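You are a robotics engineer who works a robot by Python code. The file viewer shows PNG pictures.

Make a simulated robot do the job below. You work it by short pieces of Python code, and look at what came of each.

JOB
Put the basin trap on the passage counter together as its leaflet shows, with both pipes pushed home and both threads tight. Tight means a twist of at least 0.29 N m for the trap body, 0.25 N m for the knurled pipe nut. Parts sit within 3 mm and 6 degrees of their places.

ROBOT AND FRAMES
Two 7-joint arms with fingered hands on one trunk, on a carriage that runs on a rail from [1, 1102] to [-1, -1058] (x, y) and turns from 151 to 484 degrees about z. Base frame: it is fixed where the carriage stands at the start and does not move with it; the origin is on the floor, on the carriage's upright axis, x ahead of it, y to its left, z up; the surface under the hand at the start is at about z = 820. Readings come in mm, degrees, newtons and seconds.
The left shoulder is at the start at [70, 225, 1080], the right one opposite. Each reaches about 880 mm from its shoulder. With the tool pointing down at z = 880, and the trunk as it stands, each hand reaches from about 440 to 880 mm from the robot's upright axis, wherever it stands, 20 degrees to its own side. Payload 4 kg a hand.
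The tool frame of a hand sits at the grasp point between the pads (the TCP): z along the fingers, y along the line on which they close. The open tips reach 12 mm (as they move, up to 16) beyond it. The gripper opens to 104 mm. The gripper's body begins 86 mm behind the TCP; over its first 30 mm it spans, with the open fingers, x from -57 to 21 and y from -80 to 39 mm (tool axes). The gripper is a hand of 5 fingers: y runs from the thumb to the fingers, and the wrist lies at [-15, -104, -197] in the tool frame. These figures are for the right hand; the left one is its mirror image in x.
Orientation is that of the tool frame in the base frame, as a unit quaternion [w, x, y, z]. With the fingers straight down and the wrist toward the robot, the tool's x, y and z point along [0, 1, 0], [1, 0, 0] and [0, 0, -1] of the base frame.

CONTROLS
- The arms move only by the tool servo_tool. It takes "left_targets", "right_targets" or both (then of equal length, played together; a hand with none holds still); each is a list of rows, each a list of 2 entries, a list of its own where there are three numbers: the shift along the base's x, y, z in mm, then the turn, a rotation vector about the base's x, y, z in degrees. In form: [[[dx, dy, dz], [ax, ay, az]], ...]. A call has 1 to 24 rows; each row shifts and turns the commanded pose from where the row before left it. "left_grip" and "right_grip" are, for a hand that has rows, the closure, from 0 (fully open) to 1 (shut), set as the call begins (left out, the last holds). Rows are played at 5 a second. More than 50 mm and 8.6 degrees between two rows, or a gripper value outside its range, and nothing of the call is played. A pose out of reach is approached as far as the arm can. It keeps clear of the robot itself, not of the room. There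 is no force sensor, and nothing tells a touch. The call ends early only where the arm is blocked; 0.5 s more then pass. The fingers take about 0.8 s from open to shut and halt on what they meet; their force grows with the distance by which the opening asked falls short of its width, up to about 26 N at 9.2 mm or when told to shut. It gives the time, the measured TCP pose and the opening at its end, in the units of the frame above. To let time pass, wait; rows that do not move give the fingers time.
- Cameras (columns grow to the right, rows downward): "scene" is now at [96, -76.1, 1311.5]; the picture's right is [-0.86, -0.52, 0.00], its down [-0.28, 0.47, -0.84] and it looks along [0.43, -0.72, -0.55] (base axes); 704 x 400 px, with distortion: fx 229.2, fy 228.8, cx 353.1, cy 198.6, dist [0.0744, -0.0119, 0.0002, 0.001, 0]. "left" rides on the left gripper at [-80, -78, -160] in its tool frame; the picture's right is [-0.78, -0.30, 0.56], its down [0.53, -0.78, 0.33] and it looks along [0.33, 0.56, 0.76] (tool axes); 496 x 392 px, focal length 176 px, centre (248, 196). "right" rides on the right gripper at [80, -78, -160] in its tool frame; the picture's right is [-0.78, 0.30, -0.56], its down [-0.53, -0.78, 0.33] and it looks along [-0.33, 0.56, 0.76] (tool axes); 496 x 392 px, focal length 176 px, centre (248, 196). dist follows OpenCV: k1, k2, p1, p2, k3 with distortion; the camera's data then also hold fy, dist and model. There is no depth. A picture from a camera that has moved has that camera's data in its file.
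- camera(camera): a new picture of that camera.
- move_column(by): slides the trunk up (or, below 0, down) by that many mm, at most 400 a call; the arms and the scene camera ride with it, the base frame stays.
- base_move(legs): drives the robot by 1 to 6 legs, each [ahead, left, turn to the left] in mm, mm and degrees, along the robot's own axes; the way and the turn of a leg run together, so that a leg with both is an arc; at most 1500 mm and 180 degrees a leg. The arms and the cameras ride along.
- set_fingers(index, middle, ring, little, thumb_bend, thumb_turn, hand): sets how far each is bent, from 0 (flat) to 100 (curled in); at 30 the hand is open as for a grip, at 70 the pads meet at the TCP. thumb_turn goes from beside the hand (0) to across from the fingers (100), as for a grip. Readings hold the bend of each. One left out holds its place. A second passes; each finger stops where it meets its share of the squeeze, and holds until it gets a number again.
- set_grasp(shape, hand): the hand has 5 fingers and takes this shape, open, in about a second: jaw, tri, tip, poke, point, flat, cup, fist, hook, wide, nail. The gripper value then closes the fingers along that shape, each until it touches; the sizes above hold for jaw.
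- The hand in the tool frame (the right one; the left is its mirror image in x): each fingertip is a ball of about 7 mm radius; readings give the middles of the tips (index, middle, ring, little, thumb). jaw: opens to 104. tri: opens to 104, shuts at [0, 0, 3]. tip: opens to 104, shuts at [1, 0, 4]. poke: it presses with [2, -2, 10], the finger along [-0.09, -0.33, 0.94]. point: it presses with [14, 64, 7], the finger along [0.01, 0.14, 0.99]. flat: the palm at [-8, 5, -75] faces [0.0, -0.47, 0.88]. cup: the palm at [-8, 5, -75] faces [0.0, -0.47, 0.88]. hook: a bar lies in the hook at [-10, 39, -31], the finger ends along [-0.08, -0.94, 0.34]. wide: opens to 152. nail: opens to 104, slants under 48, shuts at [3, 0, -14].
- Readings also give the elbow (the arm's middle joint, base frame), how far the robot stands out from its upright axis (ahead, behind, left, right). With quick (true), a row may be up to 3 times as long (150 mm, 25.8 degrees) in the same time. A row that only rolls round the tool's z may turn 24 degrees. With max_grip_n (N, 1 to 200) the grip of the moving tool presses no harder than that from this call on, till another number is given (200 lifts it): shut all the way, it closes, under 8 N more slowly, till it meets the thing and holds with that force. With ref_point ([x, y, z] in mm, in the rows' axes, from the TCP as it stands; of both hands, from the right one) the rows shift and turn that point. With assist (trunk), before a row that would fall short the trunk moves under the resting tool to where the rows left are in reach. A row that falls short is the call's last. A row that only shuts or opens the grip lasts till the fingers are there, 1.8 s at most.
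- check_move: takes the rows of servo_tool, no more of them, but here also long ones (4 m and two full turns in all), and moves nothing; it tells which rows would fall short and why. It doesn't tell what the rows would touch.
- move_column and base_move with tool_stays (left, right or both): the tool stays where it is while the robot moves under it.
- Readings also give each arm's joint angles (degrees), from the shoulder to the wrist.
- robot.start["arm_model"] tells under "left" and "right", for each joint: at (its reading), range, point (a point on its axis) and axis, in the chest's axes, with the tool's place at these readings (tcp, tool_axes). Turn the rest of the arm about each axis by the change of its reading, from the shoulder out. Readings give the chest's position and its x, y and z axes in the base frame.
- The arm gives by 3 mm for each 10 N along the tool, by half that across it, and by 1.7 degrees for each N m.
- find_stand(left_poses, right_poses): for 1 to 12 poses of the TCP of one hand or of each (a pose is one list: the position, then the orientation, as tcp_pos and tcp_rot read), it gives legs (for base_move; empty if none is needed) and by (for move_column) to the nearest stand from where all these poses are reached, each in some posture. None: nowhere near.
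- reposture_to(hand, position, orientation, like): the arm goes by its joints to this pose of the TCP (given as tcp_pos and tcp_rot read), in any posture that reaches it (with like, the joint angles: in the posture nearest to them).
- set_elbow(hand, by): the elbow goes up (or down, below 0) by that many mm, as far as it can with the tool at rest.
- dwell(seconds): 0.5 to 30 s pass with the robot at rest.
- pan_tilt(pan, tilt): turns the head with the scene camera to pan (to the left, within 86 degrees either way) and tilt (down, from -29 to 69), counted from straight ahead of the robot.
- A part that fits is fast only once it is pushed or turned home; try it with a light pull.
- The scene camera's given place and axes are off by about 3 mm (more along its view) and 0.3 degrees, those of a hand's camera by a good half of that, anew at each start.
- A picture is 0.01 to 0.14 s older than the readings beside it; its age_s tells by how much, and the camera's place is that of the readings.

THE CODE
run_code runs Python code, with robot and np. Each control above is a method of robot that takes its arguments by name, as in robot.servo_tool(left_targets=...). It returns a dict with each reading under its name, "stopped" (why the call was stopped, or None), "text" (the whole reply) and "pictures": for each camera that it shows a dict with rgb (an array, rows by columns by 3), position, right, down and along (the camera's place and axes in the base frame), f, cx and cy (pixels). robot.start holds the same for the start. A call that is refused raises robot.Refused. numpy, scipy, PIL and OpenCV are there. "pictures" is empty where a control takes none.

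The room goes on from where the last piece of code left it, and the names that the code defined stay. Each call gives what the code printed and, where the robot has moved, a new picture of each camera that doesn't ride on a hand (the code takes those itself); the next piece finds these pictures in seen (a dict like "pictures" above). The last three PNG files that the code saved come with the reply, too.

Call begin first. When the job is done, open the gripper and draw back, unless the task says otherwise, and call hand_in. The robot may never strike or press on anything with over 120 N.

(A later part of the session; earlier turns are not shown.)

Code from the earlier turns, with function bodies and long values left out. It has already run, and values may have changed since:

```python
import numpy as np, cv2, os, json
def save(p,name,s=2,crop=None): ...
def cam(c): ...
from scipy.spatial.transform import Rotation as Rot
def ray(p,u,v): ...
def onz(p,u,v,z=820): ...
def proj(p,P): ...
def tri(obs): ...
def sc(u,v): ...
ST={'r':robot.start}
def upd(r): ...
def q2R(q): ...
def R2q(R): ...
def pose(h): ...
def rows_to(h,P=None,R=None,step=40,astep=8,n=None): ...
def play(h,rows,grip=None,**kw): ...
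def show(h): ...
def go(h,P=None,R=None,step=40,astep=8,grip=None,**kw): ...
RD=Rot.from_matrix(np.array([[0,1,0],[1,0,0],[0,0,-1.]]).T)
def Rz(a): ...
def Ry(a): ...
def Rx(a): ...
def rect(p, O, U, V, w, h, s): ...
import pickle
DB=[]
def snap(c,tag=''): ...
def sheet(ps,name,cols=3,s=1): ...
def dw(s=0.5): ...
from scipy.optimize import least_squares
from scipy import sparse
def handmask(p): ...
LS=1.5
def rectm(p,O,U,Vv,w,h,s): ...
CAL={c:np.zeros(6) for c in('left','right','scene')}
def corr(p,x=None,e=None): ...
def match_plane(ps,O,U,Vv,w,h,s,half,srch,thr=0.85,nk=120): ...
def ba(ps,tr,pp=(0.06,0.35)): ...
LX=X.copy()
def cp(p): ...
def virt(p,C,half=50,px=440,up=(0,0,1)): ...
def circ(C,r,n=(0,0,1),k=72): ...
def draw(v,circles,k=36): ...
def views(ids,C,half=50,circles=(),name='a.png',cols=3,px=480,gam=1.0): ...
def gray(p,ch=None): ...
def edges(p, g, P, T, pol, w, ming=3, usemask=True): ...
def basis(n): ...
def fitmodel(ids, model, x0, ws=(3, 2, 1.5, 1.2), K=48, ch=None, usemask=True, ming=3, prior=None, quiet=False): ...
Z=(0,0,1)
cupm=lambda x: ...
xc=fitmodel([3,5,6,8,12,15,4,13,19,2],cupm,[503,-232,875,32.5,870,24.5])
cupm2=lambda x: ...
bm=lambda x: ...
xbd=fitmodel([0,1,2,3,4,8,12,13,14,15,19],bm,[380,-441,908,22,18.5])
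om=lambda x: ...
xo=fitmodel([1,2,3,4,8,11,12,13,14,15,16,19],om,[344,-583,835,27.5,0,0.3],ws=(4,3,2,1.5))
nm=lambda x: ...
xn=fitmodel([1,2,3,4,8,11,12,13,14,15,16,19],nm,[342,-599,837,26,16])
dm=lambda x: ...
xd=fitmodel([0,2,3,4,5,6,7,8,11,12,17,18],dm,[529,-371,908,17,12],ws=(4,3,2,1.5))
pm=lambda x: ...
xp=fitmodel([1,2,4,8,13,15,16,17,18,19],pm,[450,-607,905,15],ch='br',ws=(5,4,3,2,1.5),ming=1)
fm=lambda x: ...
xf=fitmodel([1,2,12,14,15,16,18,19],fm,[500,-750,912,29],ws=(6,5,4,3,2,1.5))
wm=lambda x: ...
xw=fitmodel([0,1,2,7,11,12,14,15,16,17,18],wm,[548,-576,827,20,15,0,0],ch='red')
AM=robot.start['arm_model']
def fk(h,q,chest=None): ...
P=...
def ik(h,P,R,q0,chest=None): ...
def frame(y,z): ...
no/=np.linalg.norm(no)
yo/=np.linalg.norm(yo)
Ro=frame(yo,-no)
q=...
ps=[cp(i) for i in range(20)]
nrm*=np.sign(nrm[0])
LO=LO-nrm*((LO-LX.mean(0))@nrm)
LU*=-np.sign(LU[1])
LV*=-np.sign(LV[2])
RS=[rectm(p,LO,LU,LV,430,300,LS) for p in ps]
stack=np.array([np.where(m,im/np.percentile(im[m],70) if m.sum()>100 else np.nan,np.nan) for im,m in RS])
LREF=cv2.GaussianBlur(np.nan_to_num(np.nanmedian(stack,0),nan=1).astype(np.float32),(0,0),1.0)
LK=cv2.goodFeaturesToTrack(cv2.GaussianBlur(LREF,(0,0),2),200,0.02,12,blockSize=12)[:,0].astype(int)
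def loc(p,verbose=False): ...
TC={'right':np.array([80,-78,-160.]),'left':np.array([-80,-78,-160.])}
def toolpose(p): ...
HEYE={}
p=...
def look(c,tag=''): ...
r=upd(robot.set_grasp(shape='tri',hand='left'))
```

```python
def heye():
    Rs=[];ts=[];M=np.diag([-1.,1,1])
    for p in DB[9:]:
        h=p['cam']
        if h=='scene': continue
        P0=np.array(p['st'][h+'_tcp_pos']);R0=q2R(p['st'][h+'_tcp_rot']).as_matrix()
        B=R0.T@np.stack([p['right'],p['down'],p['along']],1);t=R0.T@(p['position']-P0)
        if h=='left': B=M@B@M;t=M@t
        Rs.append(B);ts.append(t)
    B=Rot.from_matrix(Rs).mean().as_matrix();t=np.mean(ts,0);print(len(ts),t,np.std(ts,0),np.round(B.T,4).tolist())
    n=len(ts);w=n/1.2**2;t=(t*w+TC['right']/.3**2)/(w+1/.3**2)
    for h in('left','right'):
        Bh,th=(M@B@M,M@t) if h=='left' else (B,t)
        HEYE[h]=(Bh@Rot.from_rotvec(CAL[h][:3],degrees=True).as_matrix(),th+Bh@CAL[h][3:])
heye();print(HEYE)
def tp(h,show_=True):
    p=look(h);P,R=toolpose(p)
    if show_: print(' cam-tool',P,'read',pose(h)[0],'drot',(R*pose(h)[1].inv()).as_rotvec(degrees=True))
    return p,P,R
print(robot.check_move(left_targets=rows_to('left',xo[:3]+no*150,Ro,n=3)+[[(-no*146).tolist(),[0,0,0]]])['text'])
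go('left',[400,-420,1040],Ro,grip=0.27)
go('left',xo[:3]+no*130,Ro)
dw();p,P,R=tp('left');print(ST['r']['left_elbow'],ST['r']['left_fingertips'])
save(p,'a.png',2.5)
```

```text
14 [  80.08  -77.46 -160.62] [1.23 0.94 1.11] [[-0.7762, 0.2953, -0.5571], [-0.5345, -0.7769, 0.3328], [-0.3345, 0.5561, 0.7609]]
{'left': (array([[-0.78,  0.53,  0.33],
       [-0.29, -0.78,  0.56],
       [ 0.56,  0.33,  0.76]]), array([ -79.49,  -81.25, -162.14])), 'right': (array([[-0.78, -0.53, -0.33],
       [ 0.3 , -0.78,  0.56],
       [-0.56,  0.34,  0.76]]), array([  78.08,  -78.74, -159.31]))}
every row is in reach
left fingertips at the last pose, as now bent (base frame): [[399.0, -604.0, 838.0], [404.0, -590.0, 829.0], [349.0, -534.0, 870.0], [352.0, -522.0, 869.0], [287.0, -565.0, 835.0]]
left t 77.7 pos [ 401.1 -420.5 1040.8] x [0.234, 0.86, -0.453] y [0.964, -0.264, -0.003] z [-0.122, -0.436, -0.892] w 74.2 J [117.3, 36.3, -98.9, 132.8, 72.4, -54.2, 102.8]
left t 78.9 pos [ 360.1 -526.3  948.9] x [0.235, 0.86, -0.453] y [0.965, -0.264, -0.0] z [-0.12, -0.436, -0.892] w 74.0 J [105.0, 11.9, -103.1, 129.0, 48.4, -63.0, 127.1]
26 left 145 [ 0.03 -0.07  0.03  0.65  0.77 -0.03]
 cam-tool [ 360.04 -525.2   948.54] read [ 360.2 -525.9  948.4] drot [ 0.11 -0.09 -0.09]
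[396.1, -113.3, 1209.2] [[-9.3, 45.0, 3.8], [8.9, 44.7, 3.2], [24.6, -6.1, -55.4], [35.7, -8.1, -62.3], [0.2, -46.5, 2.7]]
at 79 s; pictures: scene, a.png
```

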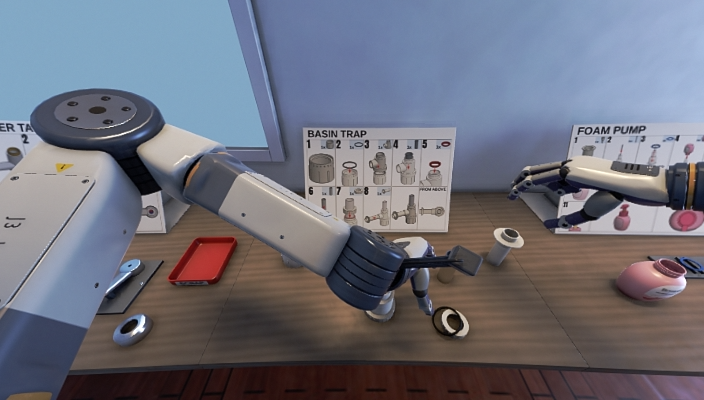

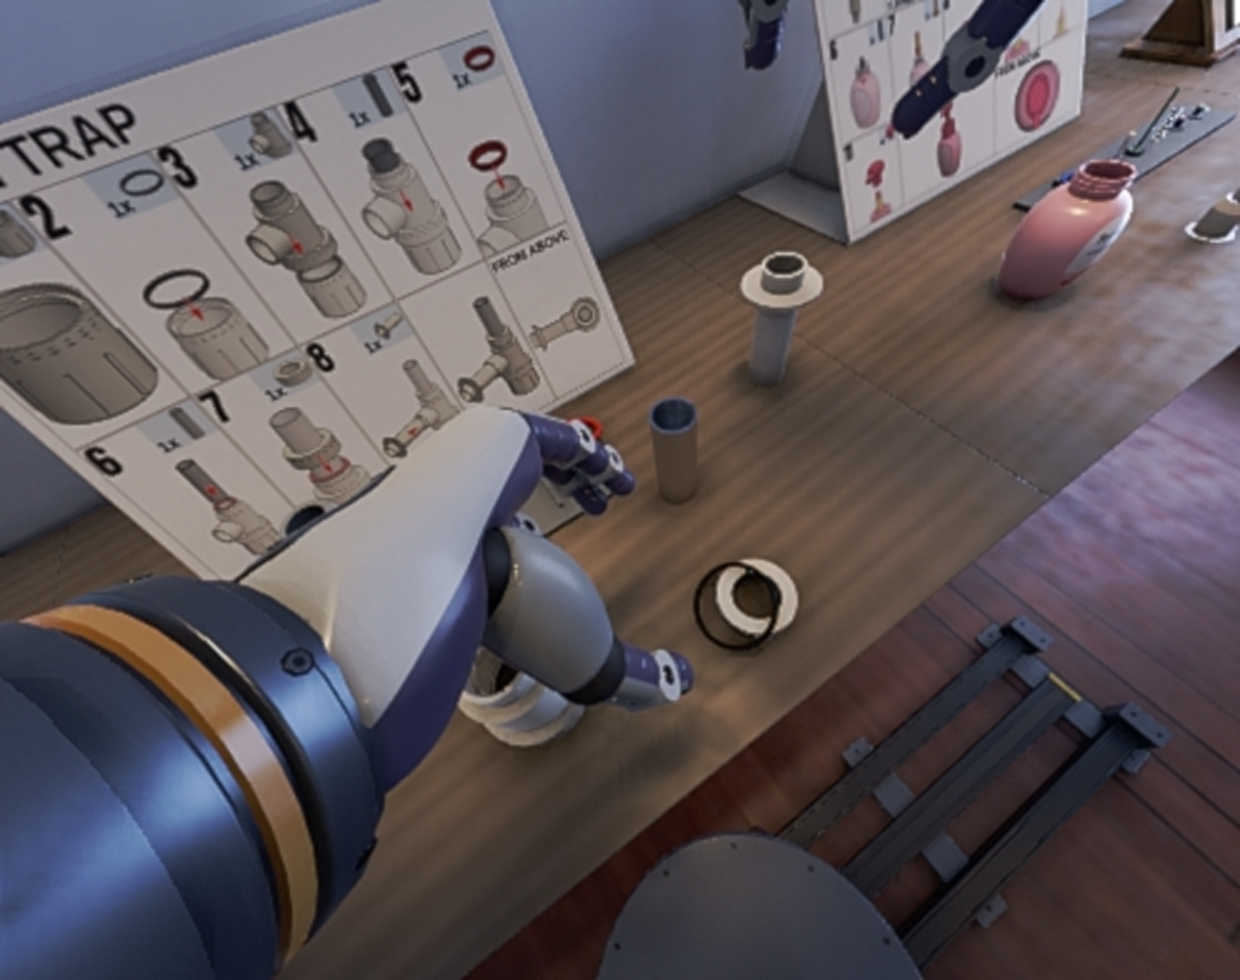

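```python
go('right',[430,-740,1000],Rz(60)*Ry(-25)*RD)
go('left',xo[:3]+no*70,Ro,step=25);dw();p1,P,R=tp('left')
go('left',xo[:3]+no*30,Ro,step=15);dw();p2,P,R=tp('left')
p3=look('right');p4=look('scene')
xo2=fitmodel([p['id'],p1['id'],p2['id'],p3['id'],1,4,11,13,16,19],om,xo,ws=(2,1.5,1.2),usemask=False)
vs=[draw(virt(k,xo[:3]+no*10,75,700),[(xo2[:3],xo2[3],(xo2[4],xo2[5],1))]) for k in(p2,p3)]
sheet(vs,'a.png',2);save(p3,'b.png',2)
```

```text
right t 80.3 pos [ 428.8 -739.4  998.6] x [-0.867, 0.498, -0.004] y [0.449, 0.786, 0.424] z [0.214, 0.365, -0.906] w 56.4 J [-30.7, 75.6, 42.2, 111.1, 130.1, -63.3, -55.0]
left t 81.4 pos [ 353.2 -549.5  895.3] x [0.247, 0.857, -0.451] y [0.962, -0.273, 0.008] z [-0.117, -0.436, -0.892] w 74.0 J [97.8, 5.8, -107.8, 125.1, 38.6, -64.7, 130.8]
27 left 134 [ 0.15 -0.09  0.09  0.37  0.35  0.3 ]
 cam-tool [ 352.73 -550.45  895.18] read [ 352.  -550.3  894.4] drot [ 0.   -0.08 -0.03]
left t 82.9 pos [ 349.6 -567.7  861.6] x [0.234, 0.86, -0.453] y [0.964, -0.264, -0.003] z [-0.122, -0.436, -0.892] w 74.0 J [93.4, 1.7, -110.7, 120.9, 34.1, -65.0, 133.0]
28 left 97 [ 0.11 -0.02 -0.02  0.36 -0.34  0.19]
 cam-tool [ 350.13 -568.55  862.23] read [ 349.4 -567.5  861.9] drot [-0.09  0.   -0.11]
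29 right 78 [ 0.01 -0.13  0.08 -0.64 -0.28 -0.18]
30 scene 185 [-0.    0.05 -0.01 -0.54  0.34 -0.24]
fit [ 345.39 -581.5   833.19   27.25    0.14    0.47] n 449 med 0.224 inl 0.69
at 83 s; pictures: scene, a.png, b.png
```

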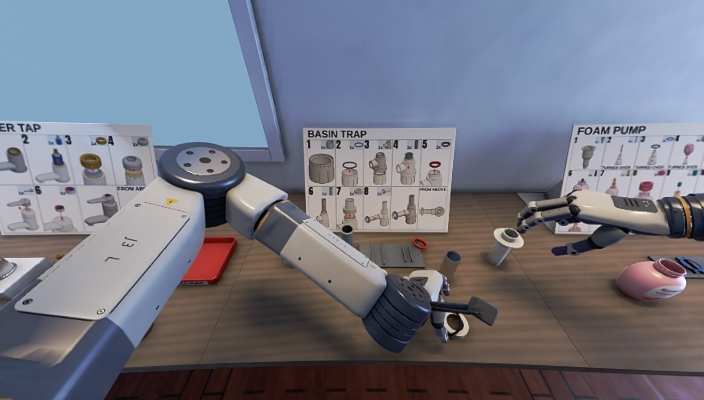

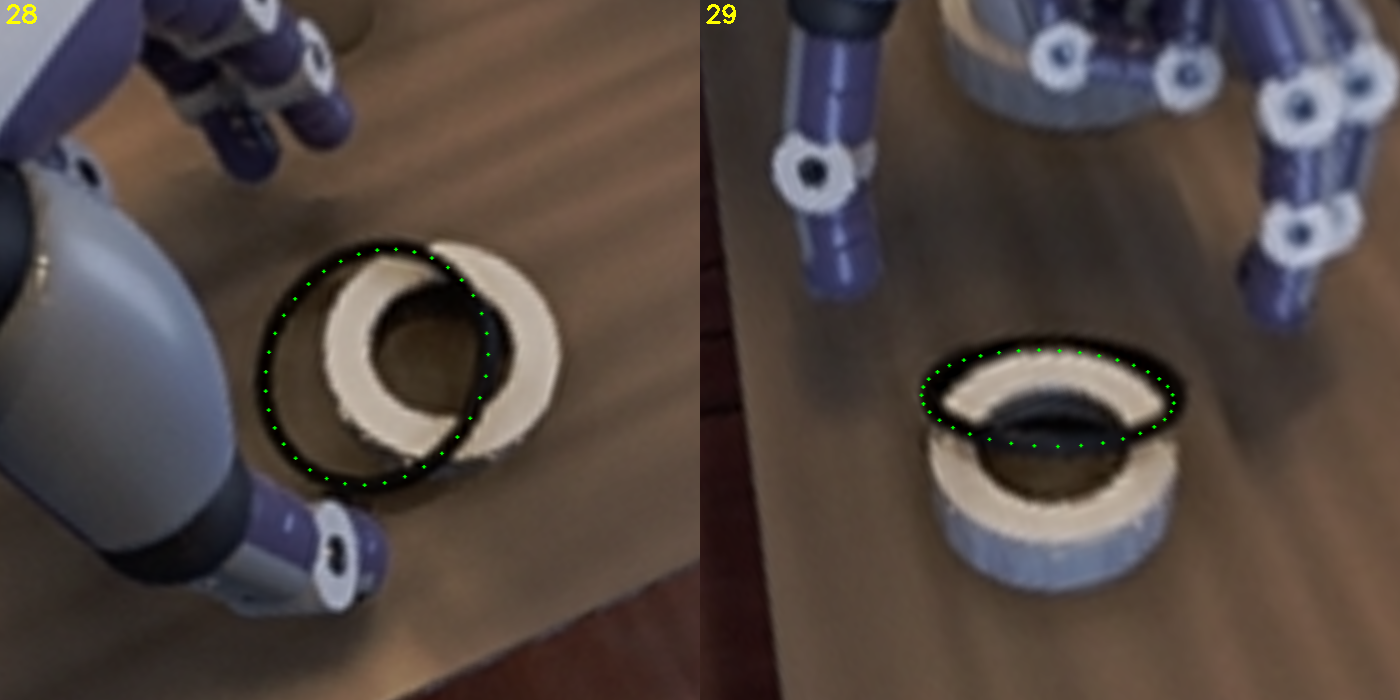

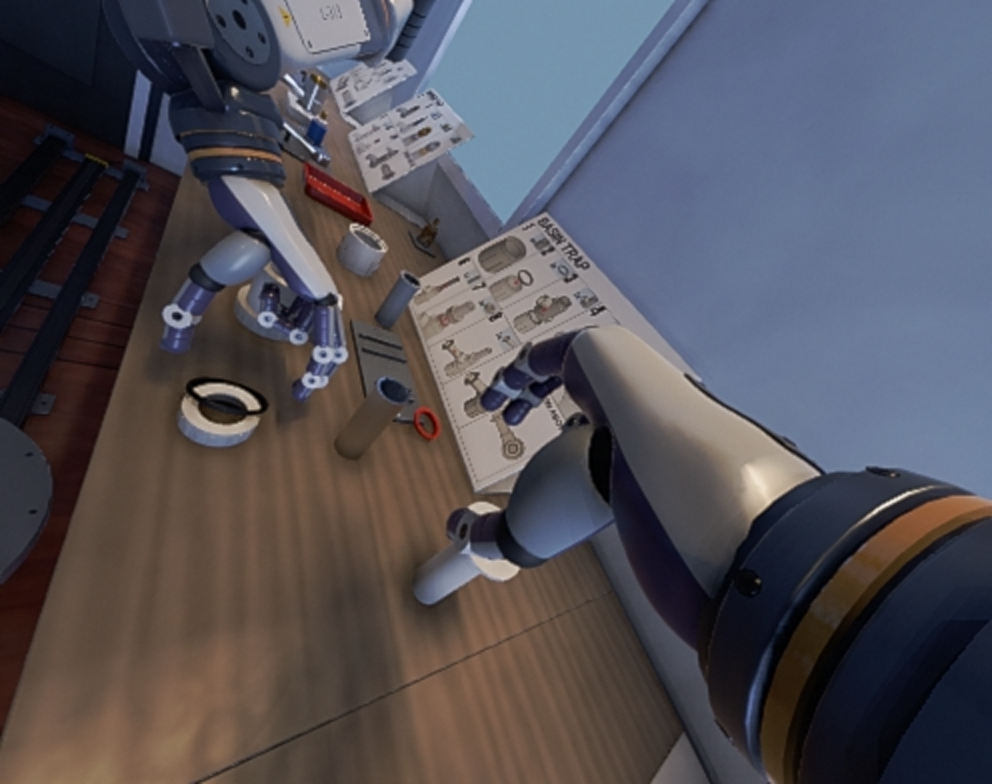

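```python
def mv(h,d=(0,0,0),a=(0,0,0),step=10,astep=6,grip=None,n=None,**kw):
    d=np.array(d,float);a=np.array(a,float)
    if n is None: n=max(1,int(np.ceil(np.linalg.norm(d)/step)),int(np.ceil(np.linalg.norm(a)/astep)))
    r=play(h,[[(d/n).tolist(),(a/n).tolist()]]*n,grip,**kw);show(h);return r
def grip(h,g,n=None,k=1):
    kw={} if n is None else {'max_grip_n':n}
    r=play(h,[[[0,0,0],[0,0,0]]]*k,grip=g,**kw)
    print(h,'w',r[h+'_grip_width'],r[h+'_bend'],r[h+'_fingertips']);return r
def tips(h,PR=None):
    P,R=pose(h) if PR is None else PR
    return P+R.apply(np.array(ST['r'][h+'_fingertips']))
mv('left',np.array([346,-579.7,836.7])-[349.8,-568.1,862],step=7)
dw();p2,P,R=tp('left');p3=look('right')
T=tips('left',(P,R));print(T)
vs=[draw(virt(k,xo[:3]+no*5,60,700),[(xo2[:3],xo2[3],(xo2[4],xo2[5],1)),T]) for k in(p2,p3)]
sheet(vs,'a.png',2)
```

```text
left t 84.9 pos [ 345.1 -579.1  837. ] x [0.235, 0.86, -0.454] y [0.965, -0.263, 0.001] z [-0.118, -0.438, -0.891] w 74.0 J [89.8, -1.0, -113.3, 117.9, 30.0, -65.2, 134.6]
31 left 77 [ 0.2   0.03 -0.01 -0.22 -1.05 -0.06]
 cam-tool [ 345.73 -579.44  835.98] read [ 345.  -578.9  836.5] drot [-0.   -0.14 -0.08]
32 right 81 [-0.   -0.13  0.08 -0.61 -0.37 -0.23]
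[[ 386.47 -601.01  836.97]
 [ 389.91 -585.96  828.91]
 [ 352.17 -532.43  874.2 ]
 [ 353.68 -519.35  875.32]
 [ 300.62 -568.13  833.32]]
at 85 s; pictures: scene, a.png
```

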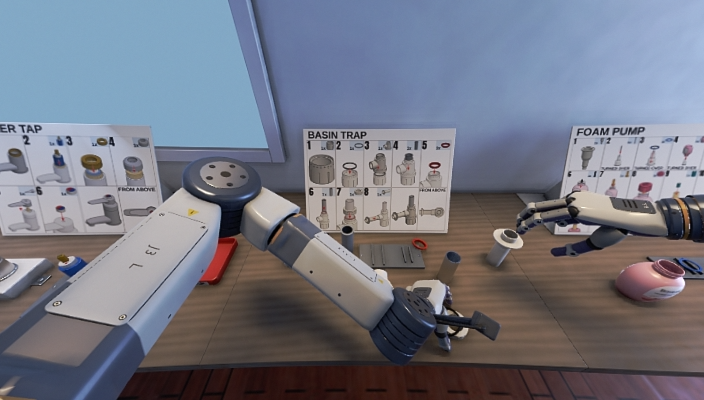

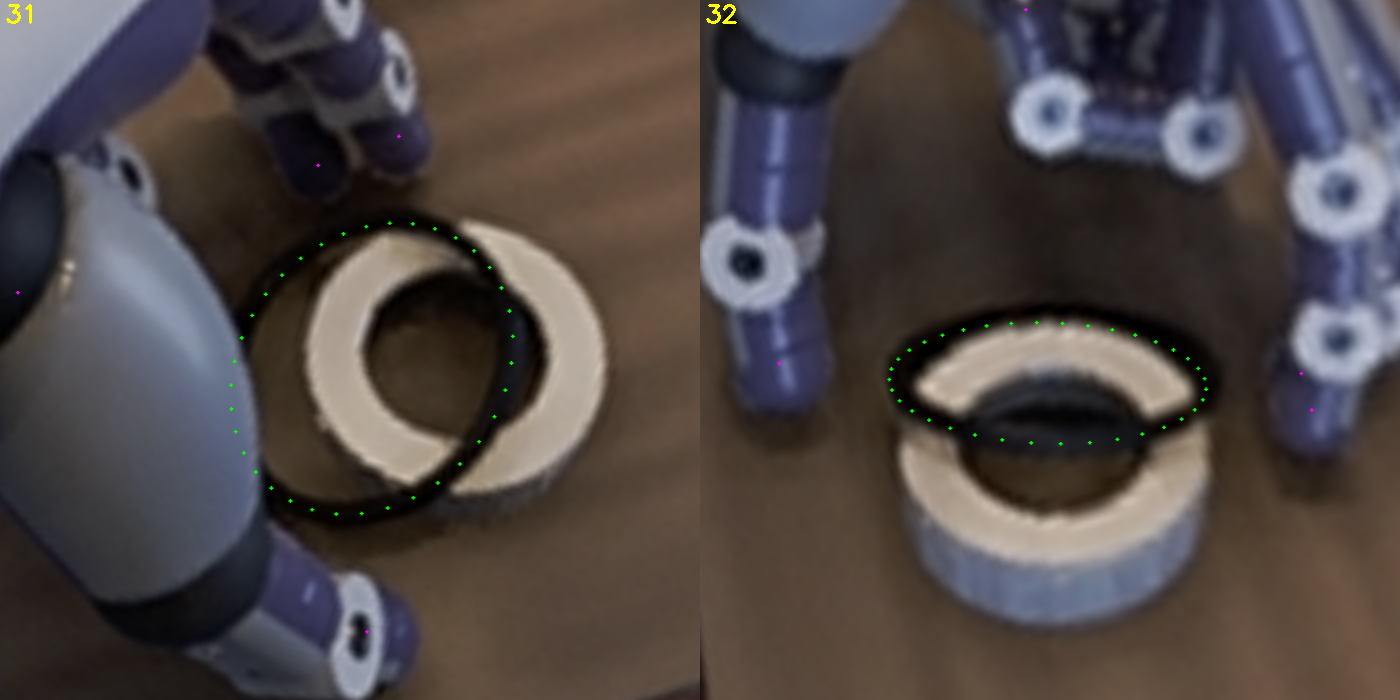

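```python
INT={c:np.zeros(3) for c in CAL}  # dcx,dcy,df
def corr(p,x=None,e=None,it=None):
    q=dict(p); raw=p.get('raw') or p
    B=np.stack([raw['right'],raw['down'],raw['along']],1).astype(float)
    u,_,vt=np.linalg.svd(B);B=u@vt
    x=CAL[p['cam']] if x is None else x
    it=INT[p['cam']] if it is None else it
    if e is not None: x=x+e
    B2=B@Rot.from_rotvec(x[:3],degrees=True).as_matrix()
    q['raw']={k:raw[k] for k in('right','down','along','position','cx','cy','f','fy') if k in raw}
    q['position']=np.array(raw['position'],float)+B@x[3:]; q['right'],q['down'],q['along']=B2[:,0],B2[:,1],B2[:,2]
    q['cx']=raw['cx']+it[0];q['cy']=raw['cy']+it[1];q['f']=raw['f']+it[2]
    if 'fy' in raw:q['fy']=raw['fy']+it[2]
    return q
from scipy.optimize._numdiff import approx_derivative,group_columns
def ba2(ps,tr,pp=(0.07,0.55)):
    cs=['left','right','scene'];n=len(ps);m=len(tr);G=27
    oi=np.array([i for P,o in tr for i,uv in o]);oj=np.array([j for j,(P,o) in enumerate(tr) for _ in o]);ouv=np.array([uv for P,o in tr for i,uv in o])
    x0=np.concatenate([np.r_[CAL[c],INT[c]] for c in cs]+[np.zeros(6*n)]+[P for P,o in tr])
    sg=np.concatenate([[.2]*3+[2]*3+[1,1,.5]]*2+[[.35]*3+[3.5]*3+[1,1,.5]]+[[pp[0]]*3+[pp[1]]*3]*n)
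    def f(x):
        X=x[G+6*n:].reshape(-1,3);r=np.zeros((len(oi),2))
        for i,p in enumerate(ps):
            k=oi==i
            if k.any():
                c=cs.index(p['cam']); r[k]=proj(corr(p,x[9*c:9*c+6],x[G+6*i:G+6+6*i],x[9*c+6:9*c+9]),X[oj[k]])-ouv[k]
        r=r/0.1; r=r/(1+(r**2).sum(1,keepdims=True)/4)**.25
        return np.concatenate([r.ravel(),x[:G+6*n]/sg])
    S=sparse.lil_matrix((2*len(oi)+G+6*n,len(x0)),dtype=int)
    for k,(i,j) in enumerate(zip(oi,oj)):
        c=cs.index(ps[i]['cam'])
        S[2*k:2*k+2,9*c:9*c+9]=1;S[2*k:2*k+2,G+6*i:G+6+6*i]=1;S[2*k:2*k+2,G+6*n+3*j:G+3+6*n+3*j]=1
    for k in range(G+6*n): S[2*len(oi)+k,k]=1
    S=S.tocsc();g=group_columns(S);x=x0.copy()
    for it in range(12):
        r=f(x);J=approx_derivative(f,x,abs_step=1e-4,method='2-point',sparsity=(S,g))
        Hh=(J.T@J).toarray();dx=np.linalg.solve(Hh+1e-6*np.eye(len(x)),-J.T@r);x+=dx
        if np.abs(dx[:G]).max()<2e-3: break
    print('obs',len(oi),'pts',m,'rms px',np.sqrt((f(x)[:2*len(oi)]**2).mean())*.1,'it',it)
    sd=np.sqrt(np.diag(np.linalg.inv(Hh)))
    for k,c in enumerate(cs): print(c,x[9*k:9*k+9],'+-',sd[9*k:9*k+9])
    E=x[G:G+6*n].reshape(-1,6);print('pose resid rms',np.sqrt((E**2).mean(0)))
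    return {c:x[9*k:9*k+9] for k,c in enumerate(cs)},E,x[G+6*n:].reshape(-1,3)
ps=[cp(p) for p in DB]
tr,ref=match_plane(ps,LO,LU,LV,430,300,LS,12,5,0.9,150)
C,E,X=ba2(ps,tr)
print(np.linalg.svd(X-X.mean(0))[1]/np.sqrt(len(X)),X.mean(0))
```

```text
obs 2564 pts 142 rms px 0.053371797439212124 it 11
left [ 0.11 -0.01 -0.05 -1.1   2.   -3.06 -0.47 -0.44  0.07] +- [0.04 0.03 0.04 0.34 0.36 0.46 0.06 0.08 0.11]
right [ 0.16 -0.12  0.07 -0.56  0.9   1.   -0.58 -0.58 -0.19] +- [0.04 0.04 0.04 0.37 0.35 0.48 0.08 0.09 0.12]
scene [-0.1   0.17 -0.17 -4.52  3.97 -0.4  -0.52 -0.11 -0.11] +- [0.07 0.06 0.05 1.06 1.1  1.39 0.28 0.3  0.46]
pose resid rms [0.05 0.04 0.05 0.49 0.5  0.42]
[106.51  83.11   0.06] [ 679.89 -441.51  968.39]
at 85 s; pictures: none, as the robot has not moved
```

```python
import inspect
def recal(ids=None):
    global LO,LU,LV,LREF,LK,LX
    raw=[p for p in DB if (ids is None or p['id'] in ids)]
    ps=[cp(p) for p in raw]
    tr,ref=match_plane(ps,LO,LU,LV,430,300,LS,12,5,0.9,150)
    C,E,X=ba(ps,tr,(0.06,0.55));CAL.update(C);LX=X
    for p,e in zip(raw,E): p['e']=e
    nrm=np.linalg.svd(LX-LX.mean(0))[2][2];nrm*=np.sign(nrm[0]);LO=LO-nrm*((LO-LX.mean(0))@nrm)
    LU=np.cross(nrm,[0,0,1.]);LU/=np.linalg.norm(LU);LU*=-np.sign(LU[1]);LV=np.cross(nrm,LU);LV*=-np.sign(LV[2]);print('n',nrm.tolist())
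    RS=[rectm(cp(p),LO,LU,LV,430,300,LS) for p in raw]
    stack=np.array([np.where(m,im/np.percentile(im[m],70) if m.sum()>100 else np.nan,np.nan) for im,m in RS])
    LREF=cv2.GaussianBlur(np.nan_to_num(np.nanmedian(stack,0),nan=1).astype(np.float32),(0,0),1.0)
    LK=cv2.goodFeaturesToTrack(cv2.GaussianBlur(LREF,(0,0),2),200,0.02,12,blockSize=12)[:,0].astype(int)
    heye()
for c in CAL: CAL[c]=C[c][:6];INT[c]=np.array([-.5,-.5,0])
for p,e in zip(DB,E): p['e']=e
recal()
xc=fitmodel([3,5,6,8,12,15,4,13,19,2],cupm,xc)
xb=fitmodel([3,5,6,8,12,15,4,13,19],cupm2,[820],ch='blue')
xbd=fitmodel([0,1,2,3,4,8,12,13,14,15,19],bm,xbd)
xo2=fitmodel([26,27,28,29,1,4,11,13,16,19],om,xo,ws=(2,1.5,1.2),usemask=False)
xn=fitmodel([1,2,3,4,8,11,12,13,14,15,16,19,28,29],nm,xn,usemask=False)
dm=lambda x:[(x[:3],x[3],Z,1,None)]
xd=fitmodel([0,2,3,4,5,6,7,8,11,12,17,18],dm,xd[:4])
xp=fitmodel([1,2,4,8,13,15,16,17,18,19],pm,xp,ch='br',ming=1)
xf=fitmodel([1,2,12,14,15,16,18,19],fm,xf)
xw=fitmodel([0,1,2,7,11,12,14,15,16,17,18],wm,xw,ch='red')
P,R=toolpose(p2);print(P,pose('left')[0])
T=tips('left',(P,R));print(T);print('ring in tool',R.inv().apply(xo2[:3]-P))
vs=[draw(virt(k,xo[:3]+no*5,60,700),[(xo2[:3],xo2[3],(xo2[4],xo2[5],1)),T]) for k in(p2,p3)]
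sheet(vs,'a.png',2)
```

```text
obs 2558 pts 141 rms px 0.05461335564737927 it 6
left [ 0.08 -0.02 -0.04 -1.21  1.83 -2.93] +- [0.04 0.03 0.04 0.33 0.36 0.39]
right [ 0.17 -0.13  0.09 -0.46  1.    0.73] +- [0.04 0.03 0.04 0.38 0.36 0.39]
scene [-0.15  0.15 -0.15 -4.44  2.34 -0.55] +- [0.1  0.07 0.05 0.84 1.12 0.58]
pose resid rms [0.05 0.04 0.04 0.45 0.48 0.39]
n [0.8657810365953159, -0.00011707336557866303, -0.500423004033355]
20 [  79.73  -77.46 -160.66] [1.41 0.81 1.04] [[-0.7761, 0.2955, -0.557], [-0.5346, -0.7769, 0.3327], [-0.3344, 0.556, 0.7609]]
fit [ 508.64 -231.46  875.11   32.14  869.96   25.01] n 503 med 0.084 inl 0.93
fit [821.51] n 147 med 0.072 inl 0.95
fit [ 381.54 -442.94  903.12   22.07   18.32] n 717 med 0.17 inl 0.91
fit [ 345.61 -580.66  833.52   27.22    0.14    0.49] n 446 med 0.215 inl 0.73
fit [ 342.16 -596.58  835.76   25.82   16.02] n 1211 med 0.189 inl 0.84
fit [ 536.13 -370.75  904.5    13.29] n 475 med 0.079 inl 0.99
fit [ 450.94 -612.08  909.19   16.4 ] n 478 med 0.171 inl 0.83
fit [ 503.15 -755.39  914.19   30.35] n 218 med 0.076 inl 0.94
fit [ 551.16 -575.    830.26   21.48   14.72    0.14   -0.2 ] n 1018 med 0.187 inl 0.78
[ 345.29 -579.39  835.9 ] [ 345.  -578.9  836.5]
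[[ 386.05 -600.93  836.82]
 [ 389.46 -585.88  828.76]
 [ 351.75 -532.41  874.15]
 [ 353.26 -519.33  875.27]
 [ 300.17 -568.12  833.31]]
ring in tool [0.06 0.64 2.64]
at 85 s; pictures: a.png
```

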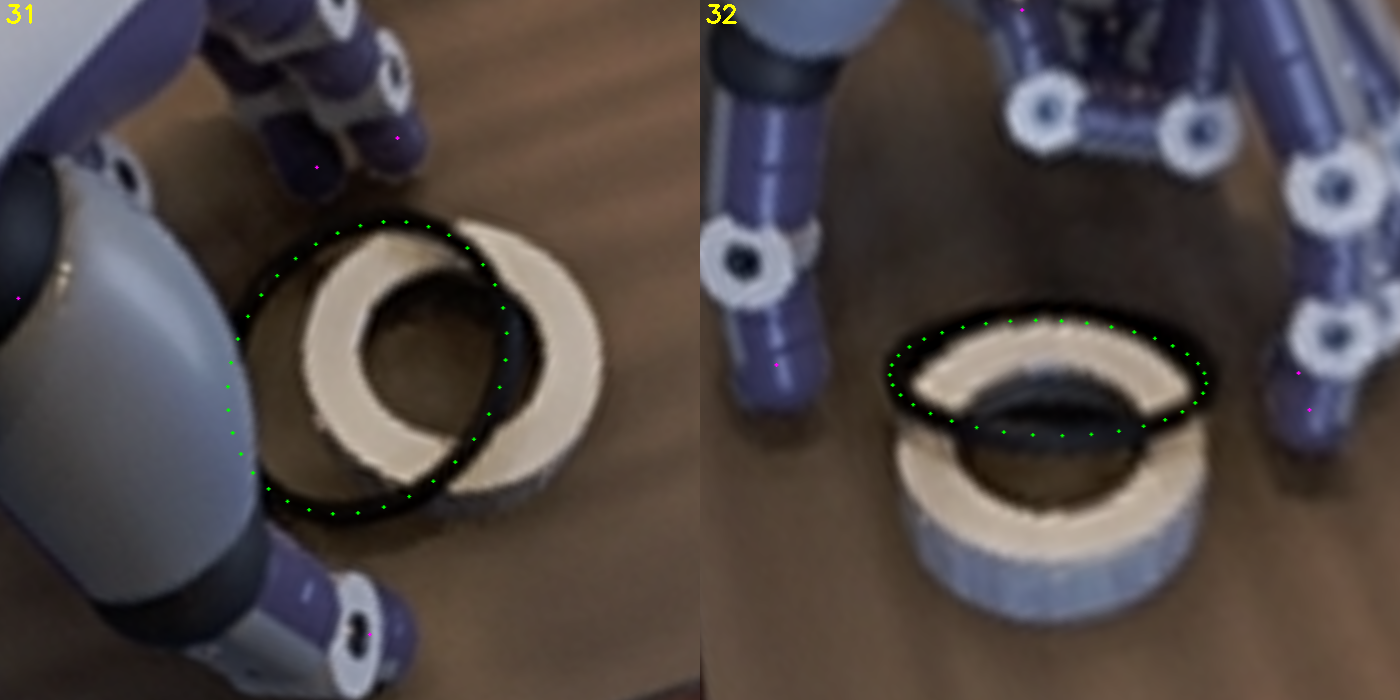

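```python
grip('left',0.36)
grip('left',1.0,5)
dw();p2,P,R=tp('left');p3=look('right');print(ST['r']['left_fingertips'],ST['r']['left_grip_width'])
T=tips('left',(P,R))
vs=[draw(virt(k,xo[:3]+no*5,60,700),[(xo2[:3],xo2[3],(xo2[4],xo2[5],1)),T]) for k in(p2,p3)]
sheet(vs,'a.png',2)
```

```text
left w 67.9 [44.0, 46.0, 95.0, 97.0, 43.0, 99.0] [[-9.3, 40.4, 4.0], [8.3, 38.1, 4.3], [24.3, -6.4, -56.5], [36.1, -7.6, -63.2], [0.9, -44.5, 3.2]]
left w 51.6 [51.0, 51.0, 98.0, 99.0, 50.0, 100.0] [[-9.0, 32.5, 3.5], [8.1, 31.2, 4.4], [25.4, -6.9, -60.4], [36.1, -7.5, -66.4], [-0.1, -35.2, 3.0]]
33 left 78 [ 0.12  0.03 -0.03 -0.21 -0.95 -0.05]
 cam-tool [ 345.65 -579.7   835.79] read [ 345.3 -579.1  836.5] drot [ 0.02 -0.04 -0.08]
34 right 89 [ 0.06 -0.1   0.06 -0.77  0.07 -0.15]
[[-9.0, 32.5, 3.5], [8.1, 31.2, 4.4], [25.0, -6.9, -62.8], [35.9, -7.5, -67.4], [-0.5, -36.2, 3.1]] 50.9
at 88 s; pictures: scene, a.png
```

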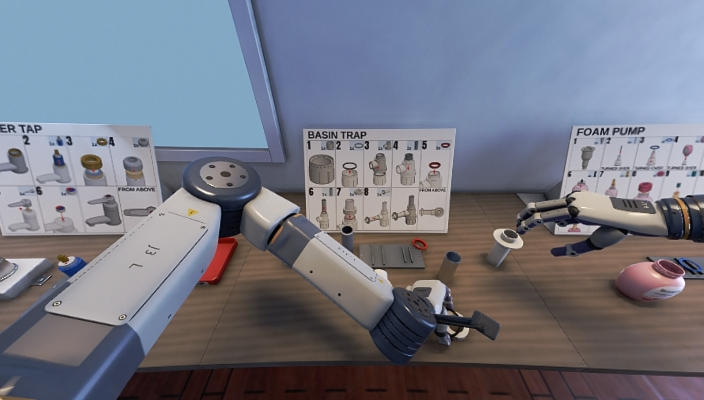

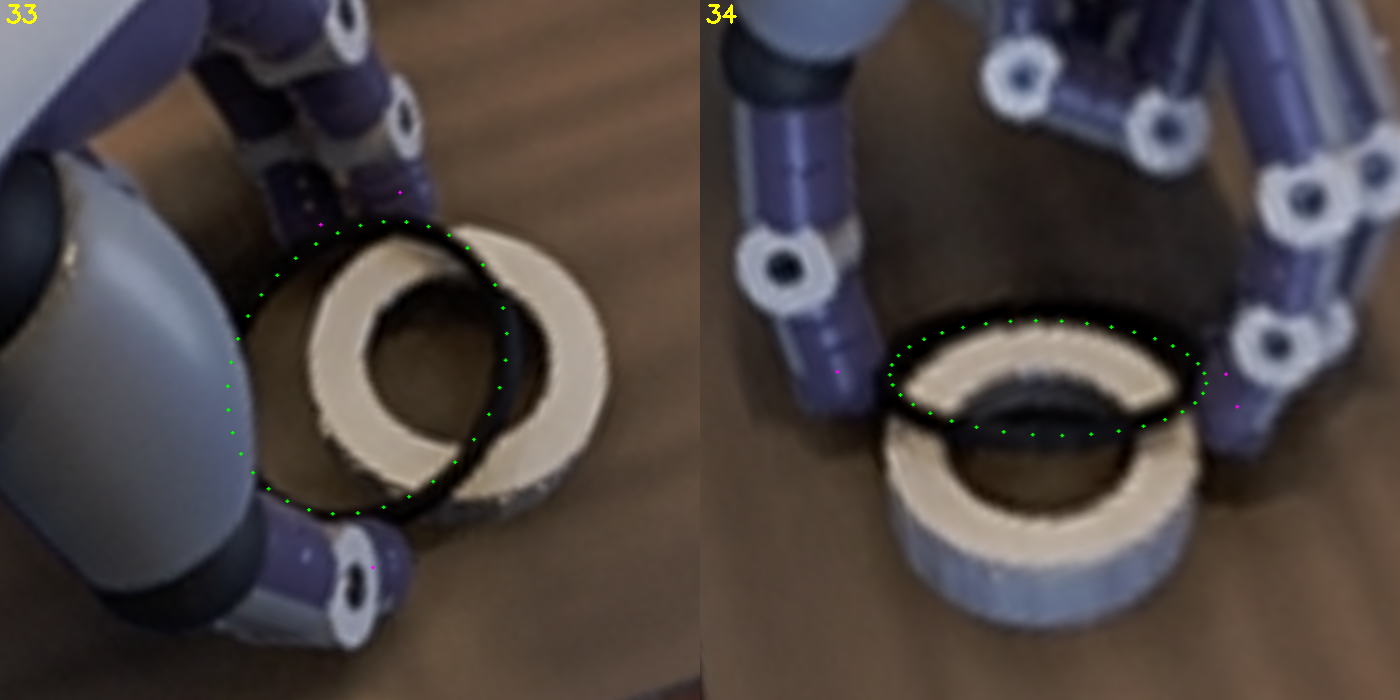

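```python
mv('left',no*12,step=4)
mv('left',no*28,step=8)
dw();p2,P,R=tp('left');p3=look('right');print(ST['r']['left_fingertips'],ST['r']['left_grip_width'])
T=tips('left',(P,R))
c0=P+R.apply([0,-1.5,3]);n0=-R.as_matrix()[:,2]
x=fitmodel([p2['id'],p3['id']],om,[*c0,27.3,n0[0]/n0[2],n0[1]/n0[2]],usemask=False)
print(R.inv().apply(x[:3]-P),R.inv().apply([x[4],x[5],1]))
vs=[draw(virt(k,P,60,700),[(x[:3],x[3],(x[4],x[5],1)),T]) for k in(p2,p3)]
sheet(vs,'a.png',2)
```

```text
left t 89.4 pos [ 346.6 -572.9  846.7] x [0.235, 0.859, -0.455] y [0.965, -0.264, 0.0] z [-0.12, -0.439, -0.891] w 50.9 J [91.0, 0.2, -112.2, 119.3, 31.5, -65.3, 133.9]
left t 90.6 pos [ 349.7 -562.1  871.8] x [0.235, 0.859, -0.455] y [0.965, -0.264, 0.0] z [-0.12, -0.439, -0.891] w 50.9 J [95.0, 2.8, -110.2, 122.4, 35.3, -64.8, 133.0]
35 left 109 [ 0.11  0.05  0.03 -0.21 -0.69 -0.22]
 cam-tool [ 350.7  -562.25  871.22] read [ 350.  -562.1  871.5] drot [ 0.08 -0.   -0.06]
36 right 89 [ 0.06 -0.1   0.06 -0.73  0.05 -0.16]
[[-9.0, 30.2, 3.5], [7.6, 31.5, 4.2], [25.7, -6.0, -63.2], [36.9, -5.5, -69.5], [-0.5, -36.2, 3.1]] 50.9
fit [ 349.18 -563.16  869.29   26.39    0.06    0.43] n 86 med 0.135 inl 0.87
[-0.26 -1.23  2.3 ] [-0.07 -0.05 -1.09]
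at 91 s; pictures: scene, a.png
```

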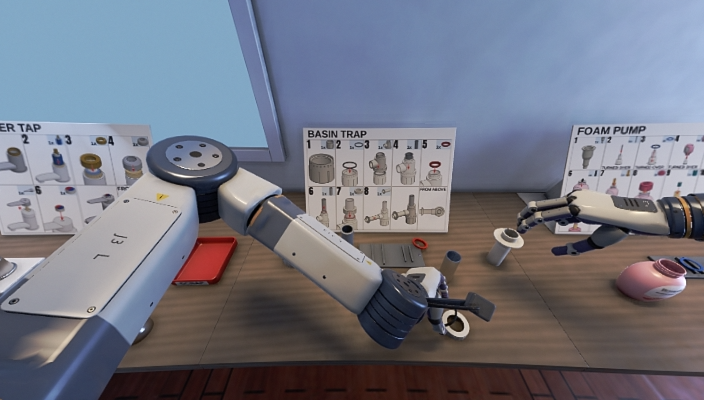

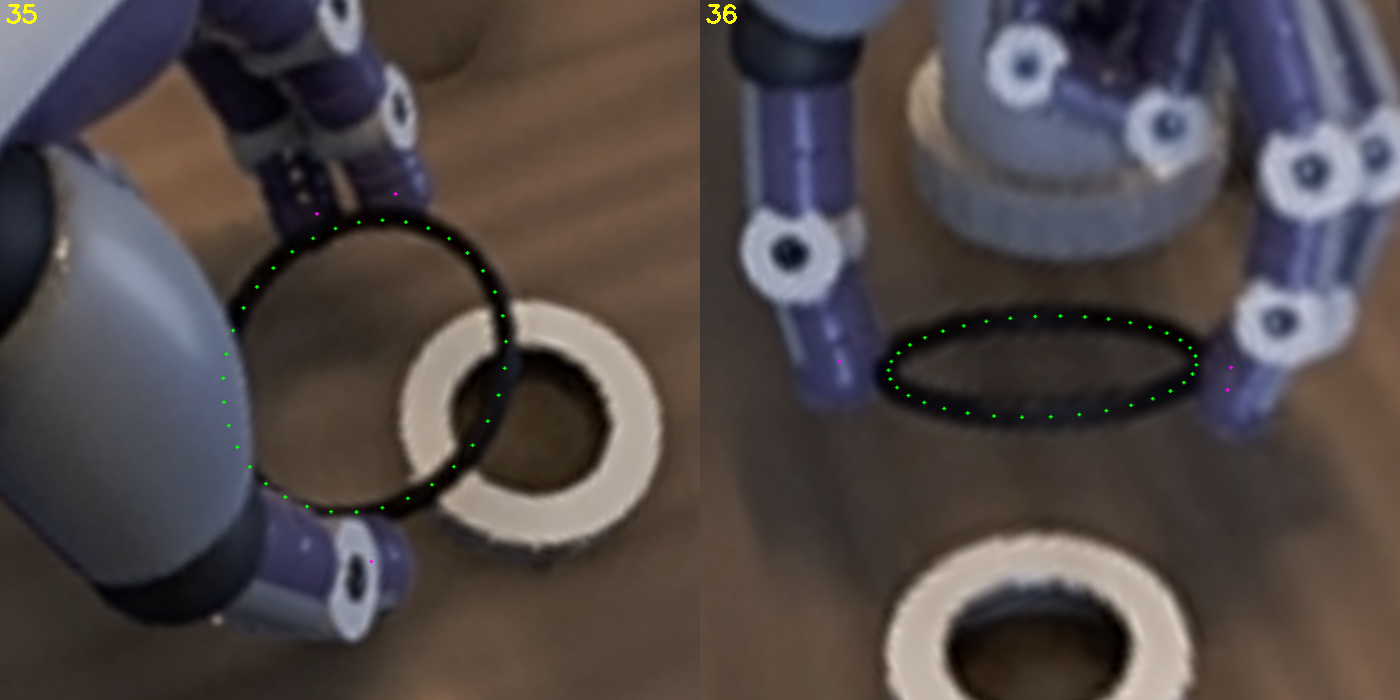

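```python
go('left',[362,-525,990],Ro,step=25)
RL=Rz(-15)*RD
go('left',[470,-300,1000],RL,step=30,astep=5)
go('left',[508.6,-231.5,930],RL,step=25)
go('right',[470,-470,975],Rz(35)*Ry(-20)*RD)
dw();p2,P,R=tp('left');p3=look('right');print(ST['r']['left_fingertips'],ST['r']['left_grip_width'])
T=tips('left',(P,R))
c0=P+R.apply([0,-1.5,3]);n0=-R.as_matrix()[:,2]
x=fitmodel([p2['id'],p3['id']],om,[*c0,27.3,n0[0]/n0[2],n0[1]/n0[2]],usemask=False)
print(R.inv().apply(x[:3]-P),R.inv().apply([x[4],x[5],1]))
vs=[draw(virt(k,P-[0,0,25],75,700),[(x[:3],x[3],(x[4],x[5],1)),T,(xc[:3],xc[3])]) for k in(p2,p3)]
sheet(vs,'a.png',2)
```

```text
left t 92.5 pos [ 362.  -526.   989.9] x [0.235, 0.859, -0.455] y [0.965, -0.264, 0.0] z [-0.12, -0.439, -0.891] w 50.3 J [109.7, 13.4, -98.2, 128.4, 57.2, -62.8, 123.1]
left t 94.9 pos [ 471.2 -300.  1000.4] x [0.258, 0.966, 0.004] y [0.966, -0.258, -0.002] z [-0.001, 0.004, -1.0] w 40.5 J [122.4, 41.0, -110.8, 127.7, 73.2, -64.9, 77.5]
left t 96.8 pos [ 507.2 -230.2  928.5] x [0.258, 0.966, 0.004] y [0.966, -0.258, -0.002] z [-0.001, 0.004, -1.0] w 0.0 J [114.8, 50.9, -118.6, 124.6, 62.2, -56.2, 69.4]
right t 98.8 pos [ 471.8 -469.5  976.2] x [-0.574, 0.819, 0.006] y [0.77, 0.537, 0.344] z [0.278, 0.201, -0.939] w 56.4 J [-55.5, 129.6, 51.6, 137.4, 32.8, -39.2, 85.8]
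37 left 96 [-0.09  0.    0.06  0.24  0.42 -0.28]
 cam-tool [ 507.88 -230.81  928.84] read [ 507.  -230.1  928.9] drot [-0.06  0.02 -0.14]
38 right 70 [-0.    0.03 -0.08  0.15 -0.47  0.76]
[[-8.3, 3.4, 4.4], [9.2, 2.1, 4.2], [24.6, -4.7, -64.6], [36.5, -5.8, -69.1], [-0.4, -4.6, 3.1]] 0.0
fit [ 503.24 -234.6   930.99   24.73    0.18    0.03] n 30 med 0.114 inl 0.8
[-4.86 -3.5  -2.16] [ 0.08  0.16 -1.  ]
at 99 s; pictures: scene, a.png
```

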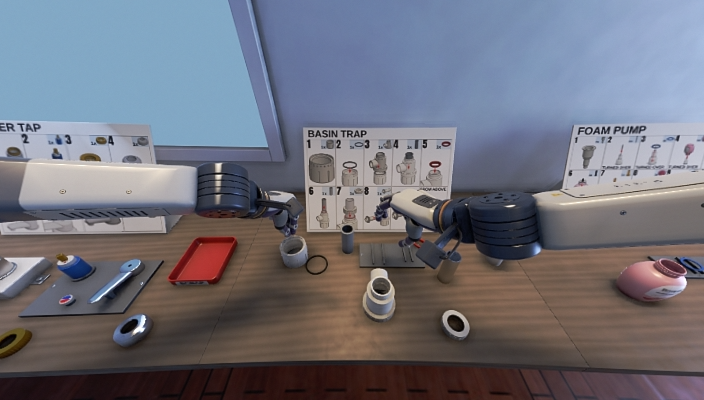

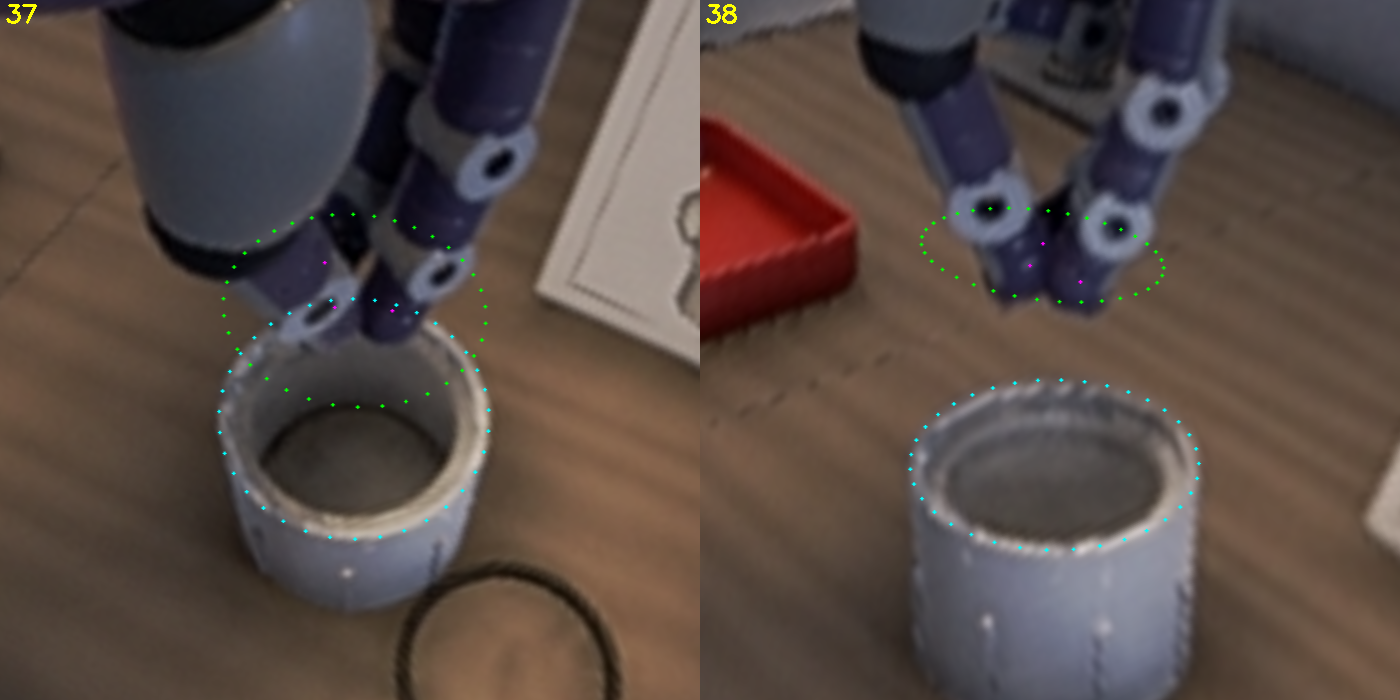

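```python
print(onz(cp(p2),*proj(cp(p2),onz(virt(p2,P-[0,0,25],75,700),508,680,822))[0],822))
c=onz(virt(p2,P-[0,0,25],75,700),508,680,822)
ofl=lambda x:[(x[:3],x[3],Z,'dark',None)]
p4=look('scene')
xo3=fitmodel([p2['id'],p3['id'],p4['id']],ofl,[*c,27.2],ws=(5,3,2,1.5),usemask=False)
r=upd(robot.set_grasp(shape='nail',hand='left'));print(r['left_grip_width'],r['left_fingertips'],r['left_bend'])
for g in(0.5,0.6,0.7,0.8,0.87,0.93):
    grip('left',g,k=3)
grip('left',0.86,k=3)
p3=look('right');p2=look('left');T=tips('left',toolpose(p2))
vs=[draw(virt(k,P+[0,0,25],60,700),[T]) for k in(p2,p3)]
sheet(vs,'a.png',2)
views([p2['id'],p3['id'],p4['id']],xo3[:3],50,[(xo3[:3],xo3[3])],name='b.png')
```

```text
[ 484.5  -291.12  822.  ]
39 scene 156 [ 0.02 -0.02 -0.02  0.01  0.23  0.07]
fit [ 486.24 -289.88  821.54   27.06] n 144 med 0.122 inl 0.99
97.6 [[-0.6, 56.8, 3.4], [9.0, -5.0, -46.3], [24.7, -7.2, -58.2], [36.0, -7.6, -64.8], [-1.4, -54.2, 2.8]] [31.0, 92.0, 97.0, 98.0, 33.0, 97.0]
left w 52.7 [56.0, 93.0, 95.0, 96.0, 38.0, 100.0] [[-0.4, 32.6, -11.2], [9.9, -3.8, -46.8], [25.1, -6.4, -54.3], [35.7, -8.4, -62.7], [0.0, -34.0, -12.6]]
left w 41.8 [63.0, 93.0, 95.0, 96.0, 41.0, 100.0] [[-1.0, 28.0, -13.5], [9.9, -3.8, -46.8], [25.1, -6.4, -54.3], [35.7, -8.4, -62.7], [-0.6, -28.6, -15.0]]
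left w 31.0 [70.0, 93.0, 95.0, 96.0, 50.0, 100.0] [[-2.0, 22.3, -14.5], [9.9, -3.8, -46.8], [25.1, -6.4, -54.3], [36.3, -7.4, -61.2], [-1.5, -24.6, -15.2]]
left w 21.3 [72.0, 93.0, 95.0, 96.0, 50.0, 100.0] [[-3.2, 16.7, -14.1], [9.9, -3.8, -46.8], [25.1, -6.4, -54.3], [36.4, -8.3, -61.8], [-1.6, -18.8, -14.3]]
left w 14.5 [73.0, 93.0, 95.0, 96.0, 50.0, 100.0] [[-2.7, 13.6, -14.3], [9.9, -3.8, -46.8], [25.1, -6.4, -54.3], [36.4, -8.3, -61.8], [-2.3, -13.8, -14.9]]
left w 7.3 [74.0, 93.0, 95.0, 96.0, 50.0, 100.0] [[-3.6, 10.8, -12.4], [8.1, -3.0, -46.5], [25.1, -6.4, -54.3], [35.7, -7.7, -60.6], [-2.8, -11.8, -14.7]]
left w 13.5 [73.0, 93.0, 95.0, 96.0, 50.0, 100.0] [[-3.8, 14.8, -13.2], [9.6, -3.7, -47.0], [25.1, -6.4, -54.3], [35.7, -7.7, -60.6], [-3.1, -15.8, -14.7]]
40 right 70 [-0.01  0.05 -0.06  0.08 -0.31  0.56]
41 left 96 [-0.08 -0.03  0.05  0.61  0.28 -0.44]
at 110 s; pictures: scene, a.png, b.png
```

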